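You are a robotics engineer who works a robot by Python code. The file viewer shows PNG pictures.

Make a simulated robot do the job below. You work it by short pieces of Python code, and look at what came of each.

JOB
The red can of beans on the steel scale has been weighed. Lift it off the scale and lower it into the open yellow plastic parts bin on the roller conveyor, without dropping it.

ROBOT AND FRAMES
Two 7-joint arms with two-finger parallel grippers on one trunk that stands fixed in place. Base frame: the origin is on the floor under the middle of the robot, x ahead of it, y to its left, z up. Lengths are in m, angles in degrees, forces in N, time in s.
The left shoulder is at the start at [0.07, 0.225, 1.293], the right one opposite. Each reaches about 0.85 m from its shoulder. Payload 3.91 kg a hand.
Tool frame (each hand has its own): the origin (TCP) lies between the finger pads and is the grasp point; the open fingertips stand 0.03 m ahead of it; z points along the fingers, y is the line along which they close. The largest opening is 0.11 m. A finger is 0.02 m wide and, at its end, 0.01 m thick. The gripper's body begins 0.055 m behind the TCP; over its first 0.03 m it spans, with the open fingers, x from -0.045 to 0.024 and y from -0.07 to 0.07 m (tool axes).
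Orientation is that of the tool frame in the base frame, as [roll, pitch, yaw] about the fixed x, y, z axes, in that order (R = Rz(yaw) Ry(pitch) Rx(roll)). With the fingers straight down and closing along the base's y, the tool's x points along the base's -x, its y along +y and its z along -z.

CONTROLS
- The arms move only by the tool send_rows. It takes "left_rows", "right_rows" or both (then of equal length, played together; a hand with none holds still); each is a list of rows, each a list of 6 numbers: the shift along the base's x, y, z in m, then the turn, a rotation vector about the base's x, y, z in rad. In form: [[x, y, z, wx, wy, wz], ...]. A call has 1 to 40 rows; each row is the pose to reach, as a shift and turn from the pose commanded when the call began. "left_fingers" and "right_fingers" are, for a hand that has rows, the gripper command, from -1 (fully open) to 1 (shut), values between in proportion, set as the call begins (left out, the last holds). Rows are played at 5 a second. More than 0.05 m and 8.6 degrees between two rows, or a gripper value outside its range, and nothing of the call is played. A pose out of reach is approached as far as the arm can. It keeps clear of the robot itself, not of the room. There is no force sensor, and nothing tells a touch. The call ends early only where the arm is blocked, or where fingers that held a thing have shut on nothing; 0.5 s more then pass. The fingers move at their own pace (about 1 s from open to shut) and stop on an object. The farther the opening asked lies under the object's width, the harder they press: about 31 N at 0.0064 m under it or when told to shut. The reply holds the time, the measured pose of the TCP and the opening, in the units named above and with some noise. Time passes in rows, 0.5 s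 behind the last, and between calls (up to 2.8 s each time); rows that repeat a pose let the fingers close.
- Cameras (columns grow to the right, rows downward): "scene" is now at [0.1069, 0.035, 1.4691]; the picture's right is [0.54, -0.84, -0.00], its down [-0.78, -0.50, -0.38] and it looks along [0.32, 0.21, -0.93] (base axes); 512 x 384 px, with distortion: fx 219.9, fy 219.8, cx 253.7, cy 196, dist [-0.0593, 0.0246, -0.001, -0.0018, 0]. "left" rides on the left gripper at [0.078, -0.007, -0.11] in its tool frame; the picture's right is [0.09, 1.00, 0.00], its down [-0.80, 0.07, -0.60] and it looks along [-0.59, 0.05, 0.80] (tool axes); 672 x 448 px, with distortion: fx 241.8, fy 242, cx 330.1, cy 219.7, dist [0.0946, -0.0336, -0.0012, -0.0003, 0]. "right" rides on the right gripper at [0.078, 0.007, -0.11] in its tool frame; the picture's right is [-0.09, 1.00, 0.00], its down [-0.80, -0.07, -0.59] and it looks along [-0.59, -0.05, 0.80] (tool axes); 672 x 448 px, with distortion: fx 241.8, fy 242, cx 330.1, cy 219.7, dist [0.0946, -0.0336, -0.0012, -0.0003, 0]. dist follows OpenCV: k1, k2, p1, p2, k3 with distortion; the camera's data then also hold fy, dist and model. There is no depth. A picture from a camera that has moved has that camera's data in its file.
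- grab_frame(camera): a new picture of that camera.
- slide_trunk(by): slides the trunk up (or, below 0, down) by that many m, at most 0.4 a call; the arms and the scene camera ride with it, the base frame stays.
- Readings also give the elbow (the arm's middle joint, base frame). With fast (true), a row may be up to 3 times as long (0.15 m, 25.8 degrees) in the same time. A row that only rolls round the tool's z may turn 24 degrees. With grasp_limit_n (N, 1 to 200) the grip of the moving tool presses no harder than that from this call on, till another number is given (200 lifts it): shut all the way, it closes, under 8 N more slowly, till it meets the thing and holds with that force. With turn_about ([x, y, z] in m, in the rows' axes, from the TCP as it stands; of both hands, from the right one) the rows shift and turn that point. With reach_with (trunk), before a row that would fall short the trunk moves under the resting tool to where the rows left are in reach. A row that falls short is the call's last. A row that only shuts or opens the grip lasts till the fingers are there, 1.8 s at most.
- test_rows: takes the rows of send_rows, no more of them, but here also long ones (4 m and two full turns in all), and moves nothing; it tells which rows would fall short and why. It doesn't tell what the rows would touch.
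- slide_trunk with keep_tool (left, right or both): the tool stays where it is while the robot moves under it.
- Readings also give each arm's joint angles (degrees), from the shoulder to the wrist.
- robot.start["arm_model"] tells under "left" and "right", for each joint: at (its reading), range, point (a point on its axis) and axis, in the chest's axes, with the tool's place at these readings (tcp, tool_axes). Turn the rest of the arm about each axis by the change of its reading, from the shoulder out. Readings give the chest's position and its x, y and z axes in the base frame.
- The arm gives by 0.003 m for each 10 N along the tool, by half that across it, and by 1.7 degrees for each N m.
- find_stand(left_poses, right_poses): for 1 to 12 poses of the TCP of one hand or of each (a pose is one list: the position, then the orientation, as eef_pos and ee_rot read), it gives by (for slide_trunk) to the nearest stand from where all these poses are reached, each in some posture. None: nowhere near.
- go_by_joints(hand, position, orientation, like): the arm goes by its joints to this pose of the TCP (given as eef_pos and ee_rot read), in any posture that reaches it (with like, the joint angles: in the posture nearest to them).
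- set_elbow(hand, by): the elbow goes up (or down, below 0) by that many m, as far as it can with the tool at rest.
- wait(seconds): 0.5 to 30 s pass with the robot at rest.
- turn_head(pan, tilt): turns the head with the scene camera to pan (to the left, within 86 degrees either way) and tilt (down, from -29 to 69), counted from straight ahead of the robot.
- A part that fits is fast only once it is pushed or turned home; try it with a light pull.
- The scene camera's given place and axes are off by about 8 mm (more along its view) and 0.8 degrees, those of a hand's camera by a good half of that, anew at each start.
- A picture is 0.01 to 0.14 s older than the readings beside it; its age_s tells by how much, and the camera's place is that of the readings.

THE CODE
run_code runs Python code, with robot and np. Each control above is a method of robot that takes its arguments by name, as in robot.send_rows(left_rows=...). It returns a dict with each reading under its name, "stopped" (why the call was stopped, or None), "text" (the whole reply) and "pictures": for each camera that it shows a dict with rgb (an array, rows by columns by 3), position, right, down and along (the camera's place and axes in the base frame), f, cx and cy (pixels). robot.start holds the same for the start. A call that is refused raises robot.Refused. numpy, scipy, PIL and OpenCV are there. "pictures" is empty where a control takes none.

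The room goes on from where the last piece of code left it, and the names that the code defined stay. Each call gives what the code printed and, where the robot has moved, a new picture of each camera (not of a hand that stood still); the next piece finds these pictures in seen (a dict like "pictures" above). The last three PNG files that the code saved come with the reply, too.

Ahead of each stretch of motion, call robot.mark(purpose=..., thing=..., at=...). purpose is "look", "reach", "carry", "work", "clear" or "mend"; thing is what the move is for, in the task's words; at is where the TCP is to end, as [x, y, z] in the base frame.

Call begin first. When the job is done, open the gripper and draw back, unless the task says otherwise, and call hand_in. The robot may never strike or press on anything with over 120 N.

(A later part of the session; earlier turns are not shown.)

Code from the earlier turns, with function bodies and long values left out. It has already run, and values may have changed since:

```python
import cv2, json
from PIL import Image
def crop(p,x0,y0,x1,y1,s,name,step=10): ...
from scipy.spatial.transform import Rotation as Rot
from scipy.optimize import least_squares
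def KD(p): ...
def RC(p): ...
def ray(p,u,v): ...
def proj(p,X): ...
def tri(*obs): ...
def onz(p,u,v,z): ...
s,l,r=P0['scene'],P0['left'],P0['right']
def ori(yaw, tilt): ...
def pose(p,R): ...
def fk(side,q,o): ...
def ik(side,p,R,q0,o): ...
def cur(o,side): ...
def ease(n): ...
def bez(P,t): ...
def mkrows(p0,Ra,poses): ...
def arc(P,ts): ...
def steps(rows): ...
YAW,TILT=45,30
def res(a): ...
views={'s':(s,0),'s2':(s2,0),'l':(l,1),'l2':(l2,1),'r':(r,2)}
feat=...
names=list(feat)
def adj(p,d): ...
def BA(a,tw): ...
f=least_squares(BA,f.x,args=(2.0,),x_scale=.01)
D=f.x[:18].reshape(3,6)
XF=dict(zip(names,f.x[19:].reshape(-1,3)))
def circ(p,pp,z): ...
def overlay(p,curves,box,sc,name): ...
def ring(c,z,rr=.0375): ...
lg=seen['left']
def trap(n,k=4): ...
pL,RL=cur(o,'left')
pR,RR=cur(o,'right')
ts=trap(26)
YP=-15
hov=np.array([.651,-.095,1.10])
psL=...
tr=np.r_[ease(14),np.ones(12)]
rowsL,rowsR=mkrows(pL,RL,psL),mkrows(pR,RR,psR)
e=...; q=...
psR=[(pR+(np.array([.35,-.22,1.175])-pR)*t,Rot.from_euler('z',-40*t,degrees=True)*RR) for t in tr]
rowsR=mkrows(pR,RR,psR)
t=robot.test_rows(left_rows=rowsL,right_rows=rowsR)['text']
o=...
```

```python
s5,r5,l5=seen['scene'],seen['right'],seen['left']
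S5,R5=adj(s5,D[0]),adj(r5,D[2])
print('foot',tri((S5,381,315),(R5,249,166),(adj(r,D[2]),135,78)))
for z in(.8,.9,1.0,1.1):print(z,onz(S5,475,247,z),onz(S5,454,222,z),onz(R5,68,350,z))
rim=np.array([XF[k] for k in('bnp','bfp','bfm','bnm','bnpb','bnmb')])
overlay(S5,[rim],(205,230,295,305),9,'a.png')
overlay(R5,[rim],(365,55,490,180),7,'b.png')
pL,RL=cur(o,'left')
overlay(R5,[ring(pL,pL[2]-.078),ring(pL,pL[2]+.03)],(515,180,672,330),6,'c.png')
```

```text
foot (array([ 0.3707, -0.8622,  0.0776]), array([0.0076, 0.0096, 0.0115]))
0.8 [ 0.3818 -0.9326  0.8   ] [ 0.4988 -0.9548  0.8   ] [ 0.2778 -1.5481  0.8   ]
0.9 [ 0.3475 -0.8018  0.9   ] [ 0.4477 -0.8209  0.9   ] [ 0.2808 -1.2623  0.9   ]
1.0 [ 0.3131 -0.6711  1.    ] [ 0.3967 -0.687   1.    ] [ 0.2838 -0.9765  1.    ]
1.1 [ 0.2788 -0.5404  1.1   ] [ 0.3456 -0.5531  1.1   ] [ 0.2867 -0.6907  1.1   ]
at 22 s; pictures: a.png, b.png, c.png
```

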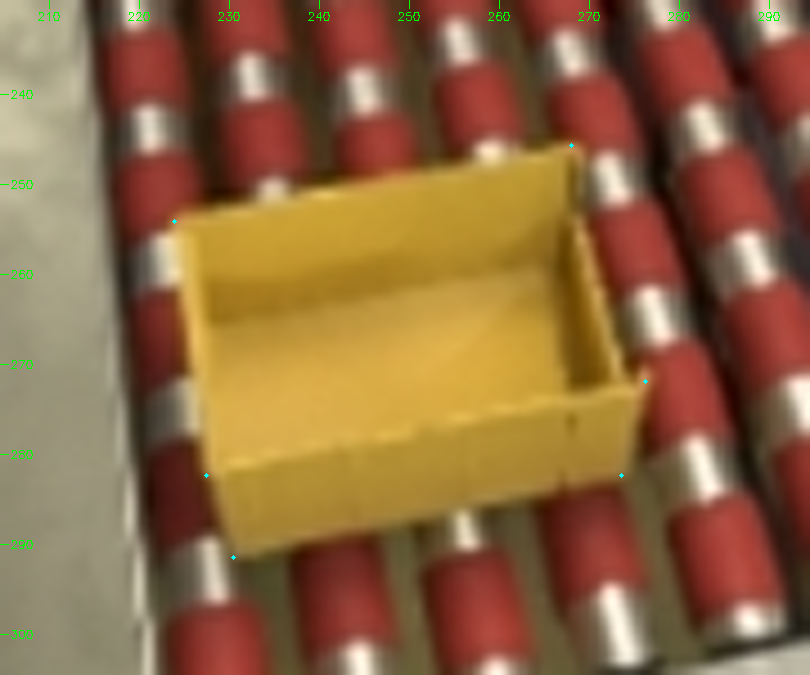

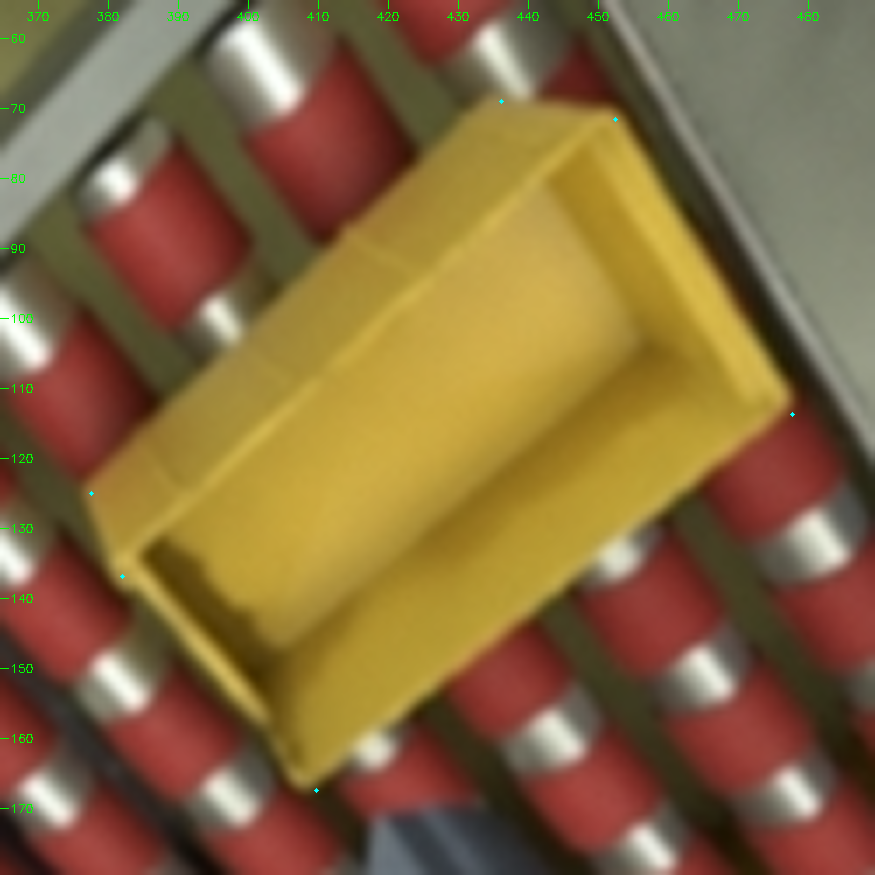

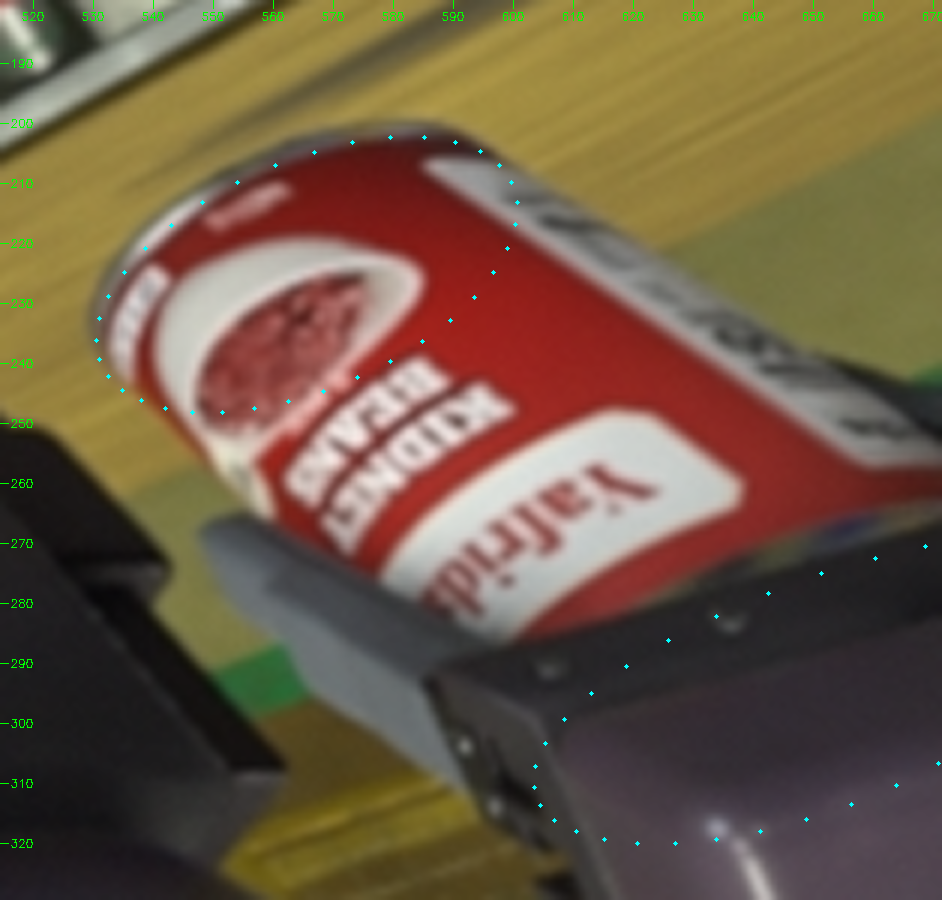

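```python
robot.mark(purpose='carry',thing='red can of beans',at=[0.651,-0.095,0.481])
o=robot.slide_trunk(by=-0.4);print(o['text'])
```

```text
clock: 27.6
left_eef_pos: [0.6496, -0.0953, 0.7005]
left_ee_rot: [-180.0, 30.0, 165.0]
left_grip_width: 0.0744
left_joint angles: [97.9, -4.5, -95.3, 54.9, -68.0, -11.2, 133.6]
left_elbow: [0.3642, 0.1833, 0.9347]
right_eef_pos: [0.3483, -0.2226, 0.7769]
right_ee_rot: [179.9, -0.3, 140.1]
right_grip_width: 0.1101
right_joint angles: [155.1, 52.7, -129.8, 133.4, -77.5, 36.5, -158.8]
right_elbow: [0.1631, -0.4545, 1.0661]
trunk travel left (down, up): [-0.39, 0.55]
chest position: [0.0044, -0.0007, 0.8952]
chest axes: [[1.0, 0.0, -0.0046], [0.0, 1.0, 0.0017], [0.0046, -0.0017, 1.0]]
head pan, tilt: [-12.1, 45.0]
at 28 s; pictures: scene, right, left
```

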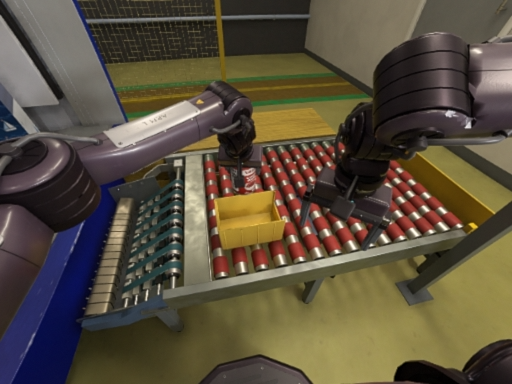

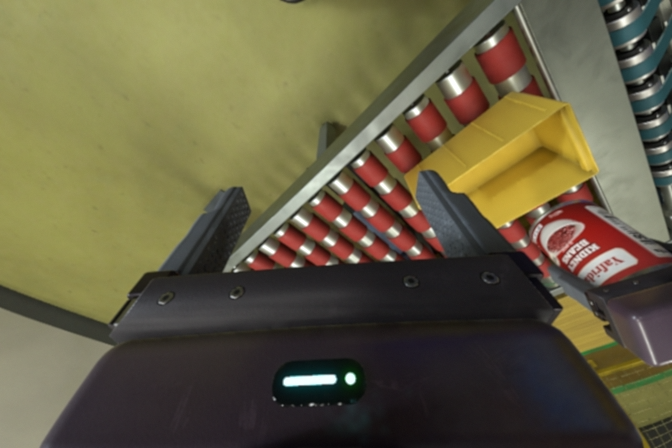

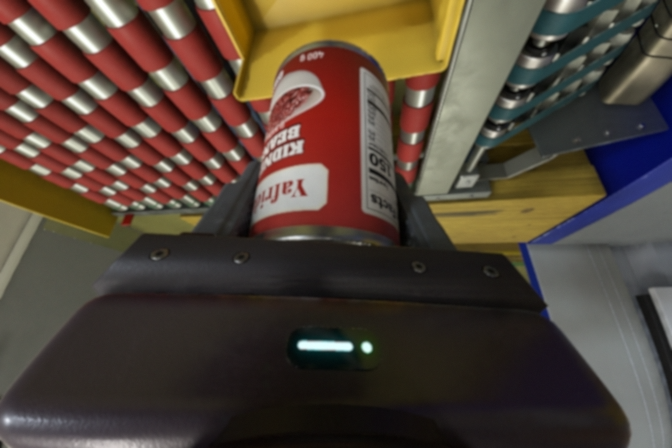

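```python
s6,r6,l6=seen['scene'],seen['right'],seen['left']
S6,R6,L6=adj(s6,D[0]),adj(r6,D[2]),adj(l6,D[1])
overlay(S6,[rim],(200,175,300,260),9,'a.png')
overlay(R6,[rim],(395,80,615,240),5,'b.png')
overlay(L6,[rim],(200,0,480,120),4,'c.png')
```

```text
at 28 s; pictures: a.png, b.png, c.png
```

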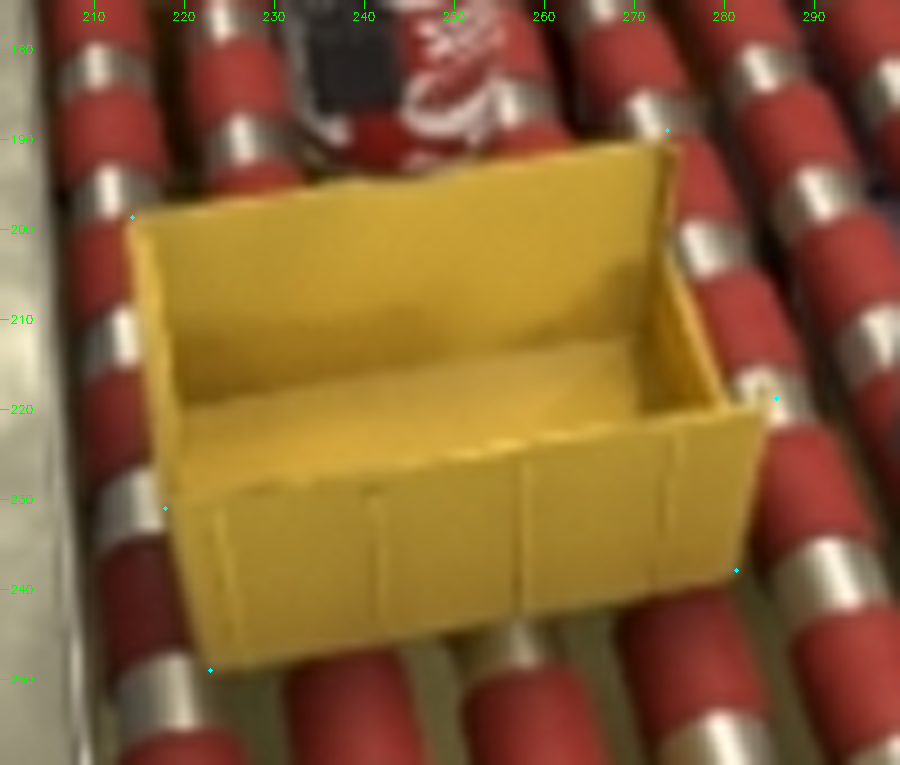

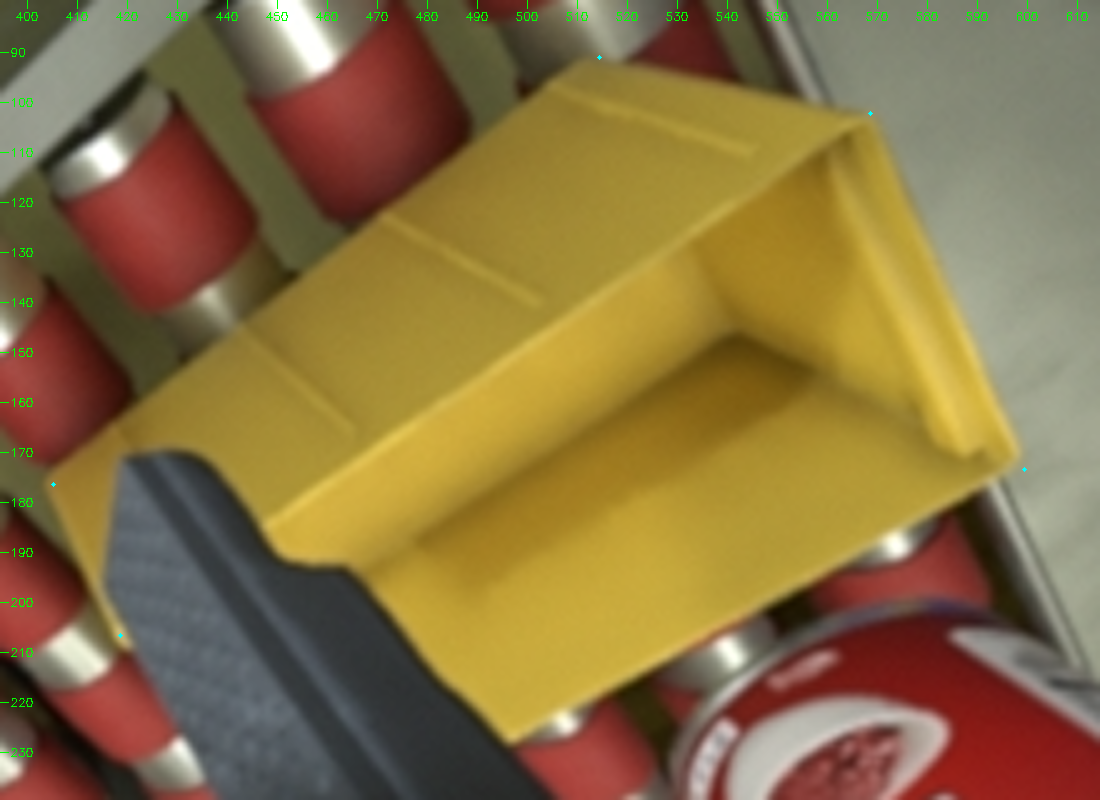

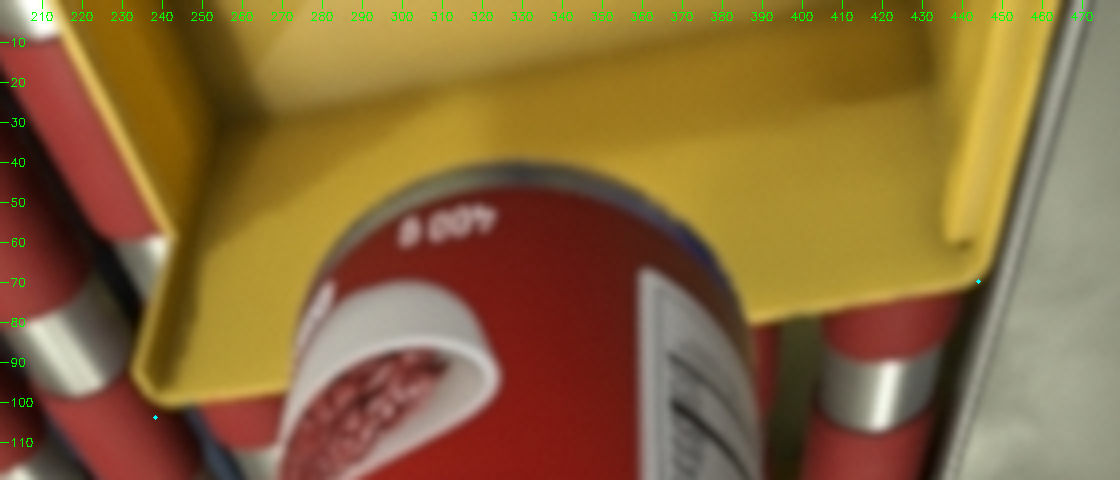

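```python
views.update(s5=(s5,0),s6=(s6,0),r5=(r5,2),r6=(r6,2),l6=(l6,1))
feat['bnp'].update(s5=(227.7,281.7),r5=(452.3,70.3),s6=(218.3,230),r6=(568.5,103))
feat['bfp'].update(s5=(224.2,253.6),r5=(477.5,111.7),s6=(214,198.8),r6=(598.5,171.5),l6=(446,69))
feat['bfm'].update(s5=(269,245.7),r5=(407.5,167),s6=(274.7,190.2),l6=(237.5,101))
feat['bnpb'].update(s5=(230.3,291.3),r5=(434.5,68),s6=(222.5,249),r6=(513,91))
feat['bnmb'].update(s5=(274,282.5),r5=(376.5,123.5),s6=(281.8,238.5),r6=(403.5,175))
f=least_squares(BA,f.x,args=(2.0,),x_scale=.01);D=f.x[:18].reshape(3,6);XF=dict(zip(names,f.x[19:].reshape(-1,3)));print(f.cost,f.x[18]);print(D)
for n in names:print(n,XF[n])
S6,R6,L6=adj(s6,D[0]),adj(r6,D[2]),adj(l6,D[1])
def onx(p,u,v,x):
    a,d=ray(p,u,v);return a+d*(x-a[0])/d[0]
for x in(.712,.717,.722):
    print(x,[np.round(onx(p,u,v,x)[1:],4) for p,u,v in[(L6,275,27.5),(L6,390,9.5),(R6,541,146),(R6,478,187),(S6,222,219),(S6,268,212)]])
body=np.array([[x,y,z] for x in(-.045,.024) for y in(-.07,.07) for z in(-.055,-.085)])
print(np.array([.654,-.098,.482])+ori(-15,30).apply(body))
```

```text
20.060663686465425 0.03753740928950444
[[-0.0013  0.0023 -0.0006 -0.0021  0.0036 -0.0065]
 [ 0.0016  0.004   0.0023  0.0016  0.0042  0.007 ]
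 [ 0.0016 -0.0044  0.0007 -0.0043 -0.0058  0.0046]]
bnp [0.578  0.004  0.5102]
bfp [0.7237 0.0044 0.5108]
bfm [ 0.7237 -0.2282  0.5123]
bnm [ 0.5787 -0.2285  0.5106]
bnpb [ 0.5786 -0.0015  0.3922]
bnmb [ 0.5762 -0.2241  0.396 ]
sc1 [0.5972 0.6232 0.8945]
sc2 [0.5997 0.9161 0.8978]
sc3 [0.286  0.9264 0.8916]
lid [0.4119 0.7421 1.0062]
0.712 [array([-0.189 ,  0.4063]), array([-0.0464,  0.4166]), array([-0.0055,  0.3994]), array([-0.1288,  0.4018]), array([-0.0134,  0.4013]), array([-0.2057,  0.3995])]
0.717 [array([-0.1923,  0.3964]), array([-0.0458,  0.4071]), array([-0.0035,  0.3936]), array([-0.1284,  0.3961]), array([-0.0133,  0.3952]), array([-0.2073,  0.3933])]
0.722 [array([-0.1956,  0.3866]), array([-0.0451,  0.3975]), array([-0.0016,  0.3878]), array([-0.1279,  0.3903]), array([-0.0133,  0.3891]), array([-0.209 ,  0.3872])]
[[ 0.647  -0.1686  0.5521]
 [ 0.6325 -0.1647  0.5781]
 [ 0.6832 -0.0334  0.5521]
 [ 0.6687 -0.0295  0.5781]
 [ 0.5892 -0.1531  0.5176]
 [ 0.5748 -0.1492  0.5436]
 [ 0.6255 -0.0179  0.5176]
 [ 0.611  -0.014   0.5436]]
at 28 s; pictures: none, as the robot has not moved
```

```python
t=robot.test_rows(left_rows=[[.009,-.015,-.02,0,0,0],[.009,-.015,-.04,0,0,0]])['text'];print(t)
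if 'every row' in t:
    robot.mark(purpose='carry',thing='red can of beans',at=[0.659,-0.110,0.476])
    o=robot.slide_trunk(by=-0.19);print(o['text'])
```

```text
every row is in reach
clock: 30.6
left_eef_pos: [0.6479, -0.0959, 0.5107]
left_ee_rot: [-180.0, 30.0, 165.0]
left_grip_width: 0.0744
left_joint angles: [98.0, -4.6, -95.4, 54.5, -68.0, -11.0, 133.5]
left_elbow: [0.3681, 0.1807, 0.7442]
right_eef_pos: [0.3478, -0.2224, 0.5865]
right_ee_rot: [179.9, -0.3, 140.1]
right_grip_width: 0.1101
right_joint angles: [155.2, 52.6, -129.9, 133.3, -77.5, 36.5, -158.8]
right_elbow: [0.1629, -0.4555, 0.8781]
trunk travel left (down, up): [-0.2, 0.74]
chest position: [0.0035, -0.0001, 0.7045]
chest axes: [[1.0, 0.0, -0.0046], [0.0, 1.0, 0.0016], [0.0046, -0.0016, 1.0]]
head pan, tilt: [-12.1, 45.0]
at 31 s; pictures: scene, right, left
```

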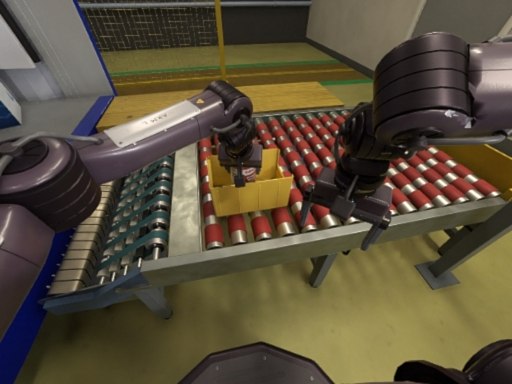

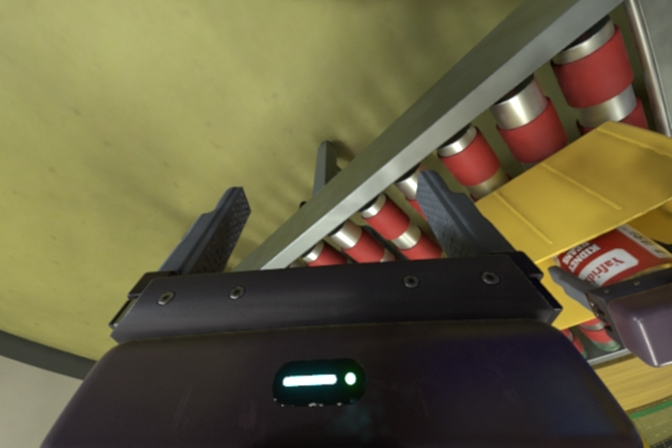

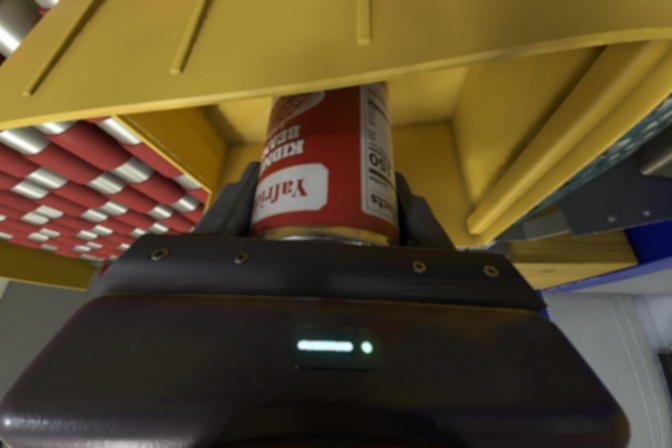

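```python
s7,r7,l7=seen['scene'],seen['right'],seen['left']
S7,R7,L7=adj(s7,D[0]),adj(r7,D[2]),adj(l7,D[1])
print('cam',L7['position'])
for x in(.715,.72):print('floor',[onx(L7,u,v,x) for u,v in[(396,127),(451,121),(232,145)]])
print('corner',tri((L7,451,121),(R6,541,146)))
for x in(.578,.582):print('rim',[onx(L7,u,v,x) for u,v in[(330,89.5),(130,114),(560,52)]])
overlay(L7,[np.array([XF[k] for k in('bfp','bfm')])],(200,60,520,260),3,'a.png')
crop(s7,195,130,305,225,8,'b.png')
```

```text
cam [ 0.5326 -0.0686  0.5696]
floor [array([ 0.715 , -0.0469,  0.3961]), array([ 0.715 , -0.0006,  0.3974]), array([ 0.715 , -0.2145,  0.3966])]
floor [array([ 0.72  , -0.0463,  0.3913]), array([0.72  , 0.0012, 0.3927]), array([ 0.72  , -0.2185,  0.3918])]
corner (array([ 0.7033, -0.0069,  0.4089]), array([0.0018, 0.0018]))
rim [array([ 0.578 , -0.0793,  0.5111]), array([ 0.578 , -0.1413,  0.511 ]), array([ 0.578 , -0.0278,  0.5113])]
rim [array([ 0.582 , -0.0803,  0.5059]), array([ 0.582 , -0.1477,  0.5059]), array([ 0.582 , -0.0242,  0.5062])]
at 31 s; pictures: a.png, b.png
```

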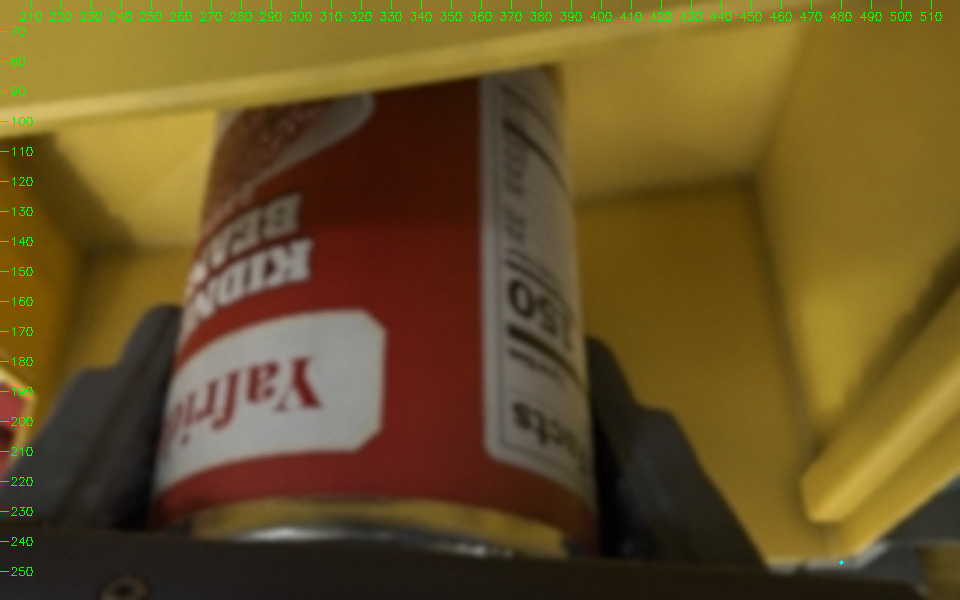

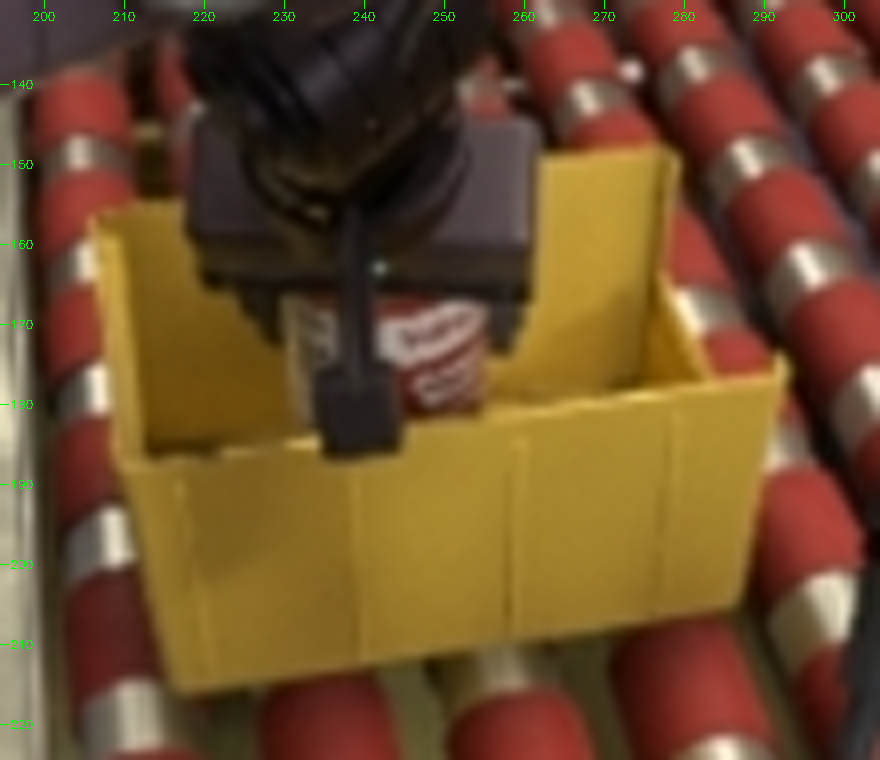

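```python
pL,RL=cur(o,'left');tg=np.array([.658,-.110,.473])
ts=[.15,.42,.68,.86,.95,1]
rows=mkrows(pL,RL,[(p,RL) for p in arc([pL,tg+[0,0,.024],tg+[0,0,.015],tg],ts)])
t=robot.test_rows(left_rows=rows)['text'];print(t)
if 'every row' in t:
    robot.mark(purpose='carry',thing='red can of beans',at=list(map(float,tg)))
    o=robot.send_rows(left_rows=rows);print(o['text'])
```

```text
every row is in reach
clock: 32.1
left_eef_pos: [0.6582, -0.1092, 0.4726]
left_ee_rot: [-179.9, 30.0, 165.0]
left_grip_width: 0.0744
left_joint angles: [94.0, -9.0, -97.7, 47.2, -63.7, -11.4, 130.4]
left_elbow: [0.3631, 0.1589, 0.7225]
right_eef_pos: [0.3477, -0.2224, 0.586]
right_ee_rot: [179.9, -0.3, 140.1]
right_grip_width: 0.1101
right_joint angles: [155.1, 52.6, -130.0, 133.3, -77.5, 36.4, -158.8]
right_elbow: [0.1629, -0.4555, 0.8781]
left joints allow a turn about the tool's z of: [160.0, -130.0]
trunk travel left (down, up): [-0.2, 0.74]
chest position: [0.0036, -0.0001, 0.7045]
chest axes: [[1.0, 0.0, -0.0047], [0.0, 1.0, 0.0018], [0.0047, -0.0018, 1.0]]
head pan, tilt: [-12.1, 45.0]
at 32 s; pictures: scene, left
```

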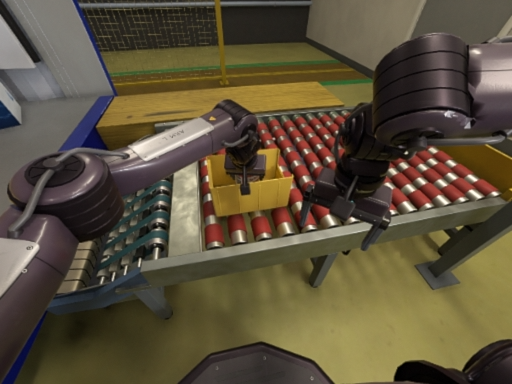

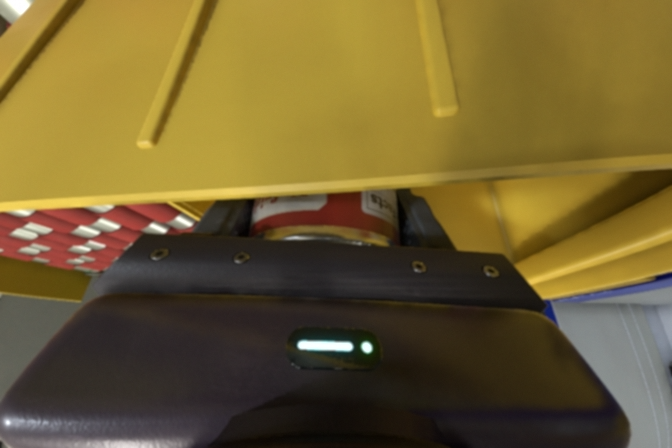

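```python
l8=seen['left'];L8=adj(l8,D[1])
print('rib',tri((L7,364,44),(L8,446,113)),tri((L7,176,72),(L8,146,146)),L8['position'])
o=robot.send_rows(left_rows=[[0,0,-.002,0,0,0],[0,0,-.004,0,0,0]]);print(o['text'])
```

```text
rib (array([ 0.5788, -0.0706,  0.4953]), array([0.0007, 0.0007])) (array([ 0.5735, -0.125 ,  0.5015]), array([0.0002, 0.0002])) [ 0.5433 -0.0838  0.5314]
clock: 32.8
left_eef_pos: [0.6581, -0.1097, 0.4696]
left_ee_rot: [179.9, 30.1, 164.9]
left_grip_width: 0.0744
left_joint angles: [93.6, -8.8, -97.8, 47.5, -63.3, -11.9, 130.5]
left_elbow: [0.3608, 0.1604, 0.7214]
right_eef_pos: [0.3476, -0.2224, 0.5861]
right_ee_rot: [179.9, -0.3, 140.1]
right_grip_width: 0.1101
right_joint angles: [155.1, 52.6, -130.0, 133.3, -77.4, 36.4, -158.8]
right_elbow: [0.1629, -0.4555, 0.8781]
left joints allow a turn about the tool's z of: [150.0, -130.0]
trunk travel left (down, up): [-0.2, 0.74]
chest position: [0.0033, -0.0002, 0.7045]
chest axes: [[1.0, 0.0, -0.0043], [0.0, 1.0, 0.0018], [0.0043, -0.0018, 1.0]]
head pan, tilt: [-12.1, 45.0]
at 33 s; pictures: scene, left
```

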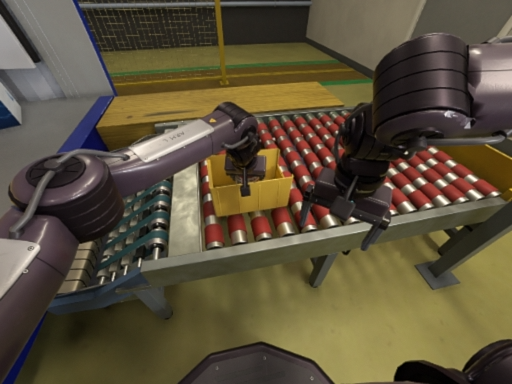

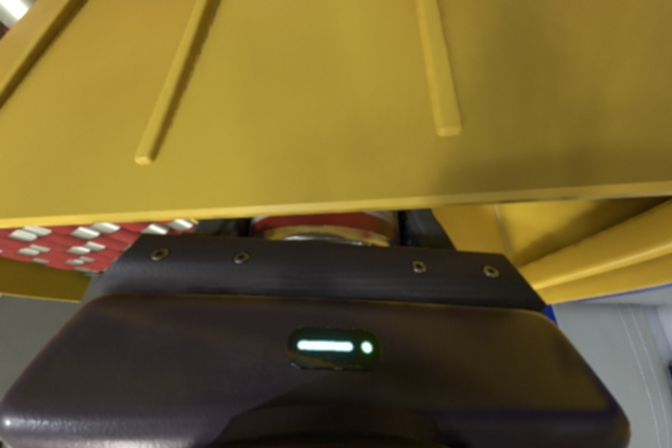

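```python
l9=seen['left'];L9=adj(l9,D[1])
for a,b in[((446,113),(449,133)),((146,146),(144,161))]:
    A=onx(L8,*a,.576)-L8['position'];B=onx(L9,*b,.576)-L9['position'];print(B-A)
im=np.vstack([x['rgb'][205:255,230:420] for x in(l7,l8,l9)])
Image.fromarray(cv2.resize(im,None,fx=5,fy=5,interpolation=cv2.INTER_CUBIC)).save('a.png')
for x in(lg,l6,l7,l8,l9):
    a=x['rgb'][218:240,300:350].astype(float).mean(1);print(np.round(a[:,1]/a[:,0],2))
r9=robot.grab_frame(camera='right')['pictures']['right'];crop(r9,480,150,672,360,5,'b.png')
```

```text
[0.0007 0.0002 0.0036]
[0.0007 0.0003 0.0033]
[0.35 0.36 0.36 0.36 0.36 0.38 0.42 0.5  0.61 0.73 0.85 0.94 0.99 1.02
 1.03 1.03 1.03 1.02 1.02 1.01 1.01 1.  ]
[0.32 0.32 0.32 0.32 0.33 0.35 0.41 0.52 0.66 0.79 0.89 0.94 0.96 0.97
 0.98 0.99 1.   1.   1.   1.   1.   0.99]
[0.32 0.32 0.32 0.33 0.33 0.35 0.4  0.5  0.62 0.73 0.8  0.82 0.83 0.83
 0.84 0.86 0.88 0.91 0.94 0.96 0.97 0.97]
[0.35 0.35 0.35 0.35 0.36 0.38 0.46 0.59 0.7  0.77 0.8  0.81 0.81 0.82
 0.82 0.82 0.83 0.86 0.9  0.93 0.95 0.96]
[0.34 0.35 0.35 0.35 0.35 0.38 0.46 0.58 0.7  0.77 0.8  0.81 0.82 0.82
 0.81 0.82 0.83 0.85 0.89 0.92 0.94 0.95]
at 33 s; pictures: a.png, b.png
```

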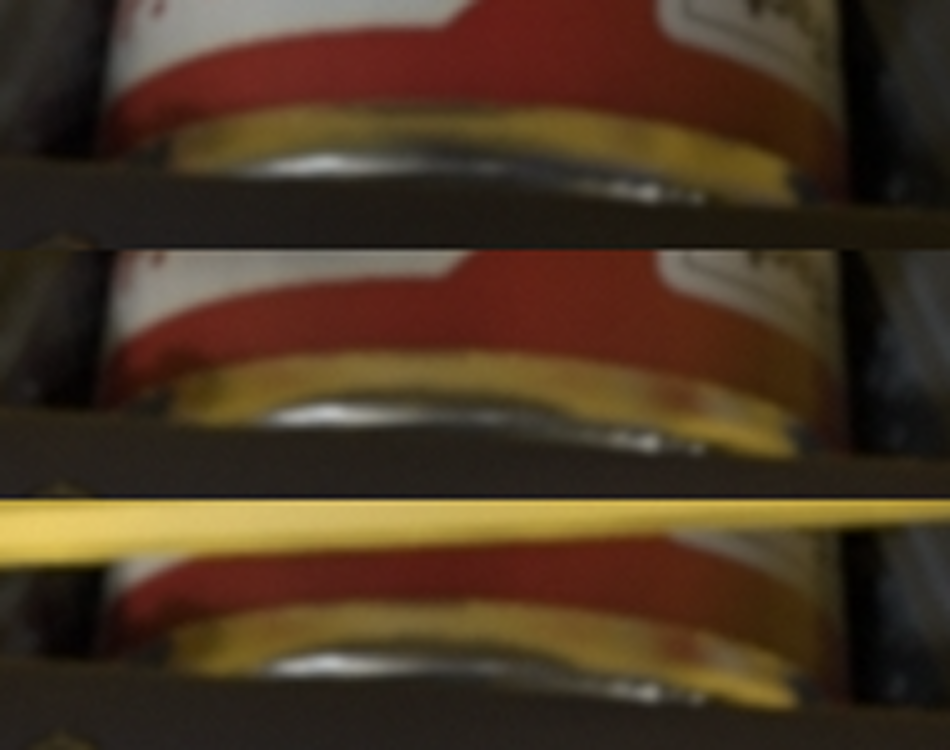

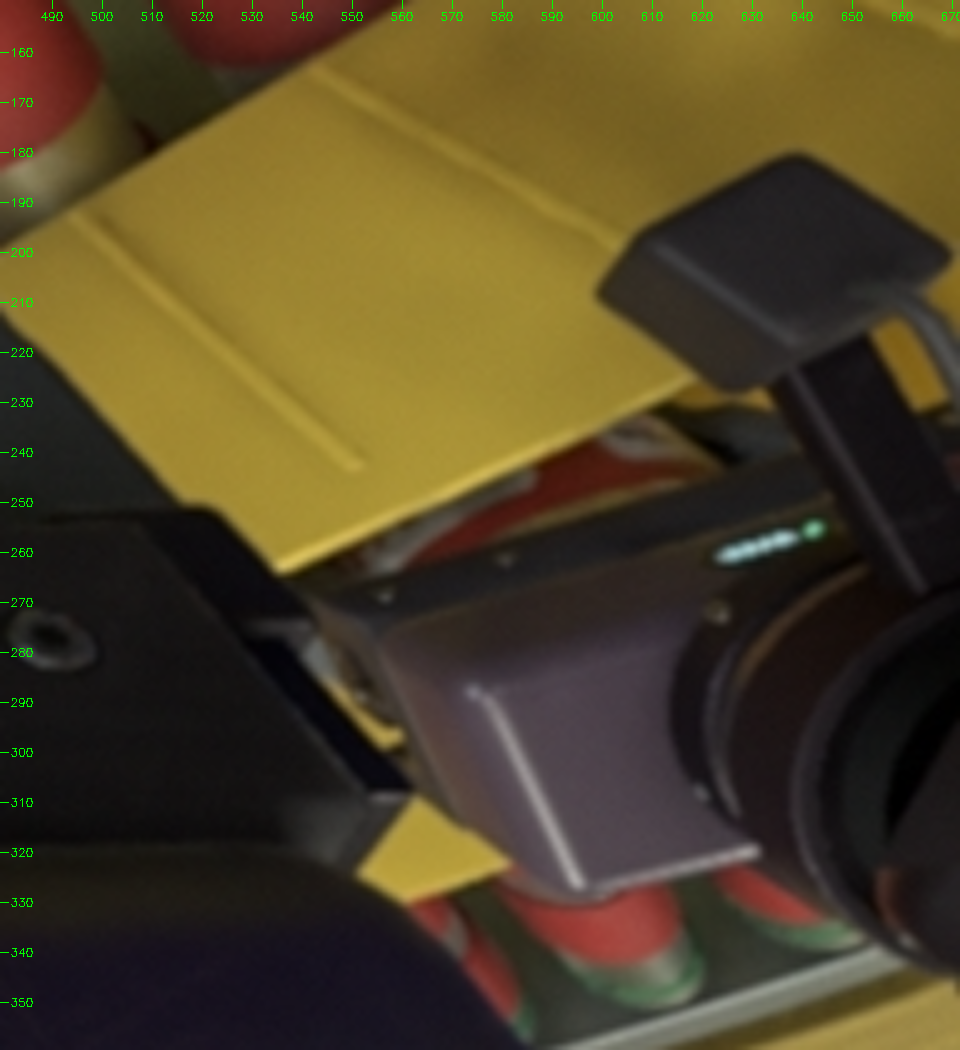

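```python
o=robot.send_rows(left_rows=[[0,0,-.0015,0,0,0],[0,0,-.003,0,0,0]]);print(o['text'])
```

```text
clock: 33.2
left_eef_pos: [0.6581, -0.1097, 0.4696]
left_ee_rot: [179.9, 30.1, 164.9]
left_grip_width: 0.0744
left_joint angles: [93.5, -8.9, -97.8, 47.3, -63.3, -11.9, 130.4]
left_elbow: [0.3608, 0.1604, 0.7214]
right_eef_pos: [0.3474, -0.2222, 0.5861]
right_ee_rot: [179.9, -0.3, 140.1]
right_grip_width: 0.1101
right_joint angles: [155.0, 52.6, -130.0, 133.3, -77.4, 36.4, -158.8]
right_elbow: [0.1635, -0.4518, 0.8759]
left joints allow a turn about the tool's z of: [150.0, -130.0]
trunk travel left (down, up): [-0.2, 0.74]
chest position: [0.0034, -0.002, 0.706]
chest axes: [[1.0, 0.0002, -0.0036], [-0.0002, 1.0, 0.0015], [0.0036, -0.0015, 1.0]]
head pan, tilt: [-12.1, 45.0]
at 33 s; pictures: scene
```

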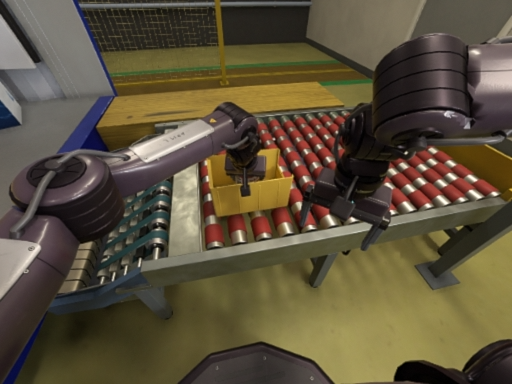

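```python
pL,RL=cur(o,'left');end=pL+[-.05,.03,.19]
rows=mkrows(pL,RL,[(p,RL) for p in arc([pL,pL+[0,0,.10],pL+[-.005,0,.14],end],ease(9))])
t=robot.test_rows(left_rows=rows)['text'];print(t,steps(rows))
robot.mark(purpose='clear',thing='red can of beans',at=list(map(float,end)))
o=robot.send_rows(left_rows=[[0,0,.003,0,0,0]],left_fingers=-.85);print(o['left_eef_pos'],o['left_grip_width'],o['stopped'])
if 'every row' in t and o['left_grip_width']>.092:
    o=robot.send_rows(left_rows=rows);print(o['text'])
```

```text
every row is in reach (np.float64(0.034249990012775504), np.float64(0.0))
[0.66, -0.1104, 0.4681] 0.1016 None
clock: 36.9
left_eef_pos: [0.6094, -0.0816, 0.6574]
left_ee_rot: [-179.9, 30.1, 165.0]
left_grip_width: 0.1016
left_joint angles: [118.1, -1.0, -96.2, 63.5, -76.9, 4.8, 141.9]
left_elbow: [0.334, 0.1982, 0.844]
right_eef_pos: [0.3472, -0.2214, 0.5868]
right_ee_rot: [179.9, -0.3, 140.1]
right_grip_width: 0.1101
right_joint angles: [155.1, 52.6, -130.0, 133.2, -77.5, 36.5, -158.9]
right_elbow: [0.1635, -0.4518, 0.8759]
left joints allow a turn about the tool's z of: [240.0, -30.0]
trunk travel left (down, up): [-0.2, 0.74]
chest position: [0.0026, -0.0015, 0.7041]
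chest axes: [[1.0, 0.0, -0.0038], [0.0, 1.0, 0.0015], [0.0038, -0.0015, 1.0]]
head pan, tilt: [-12.1, 45.0]
at 37 s; pictures: scene, left
```

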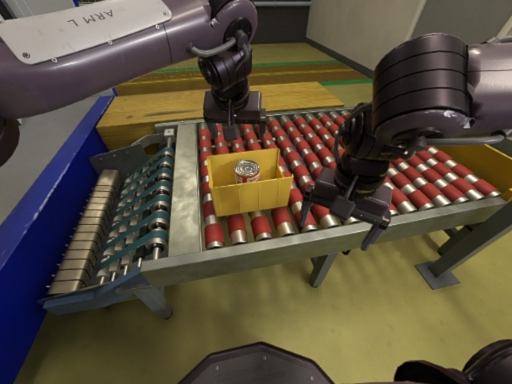

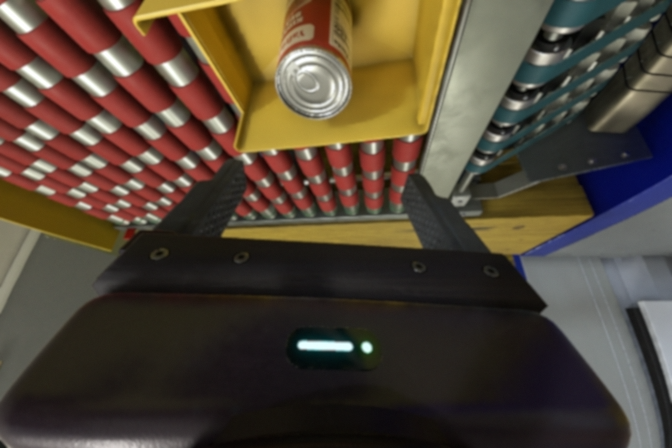

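Request:
hand_in()

```text
Handed in.
```

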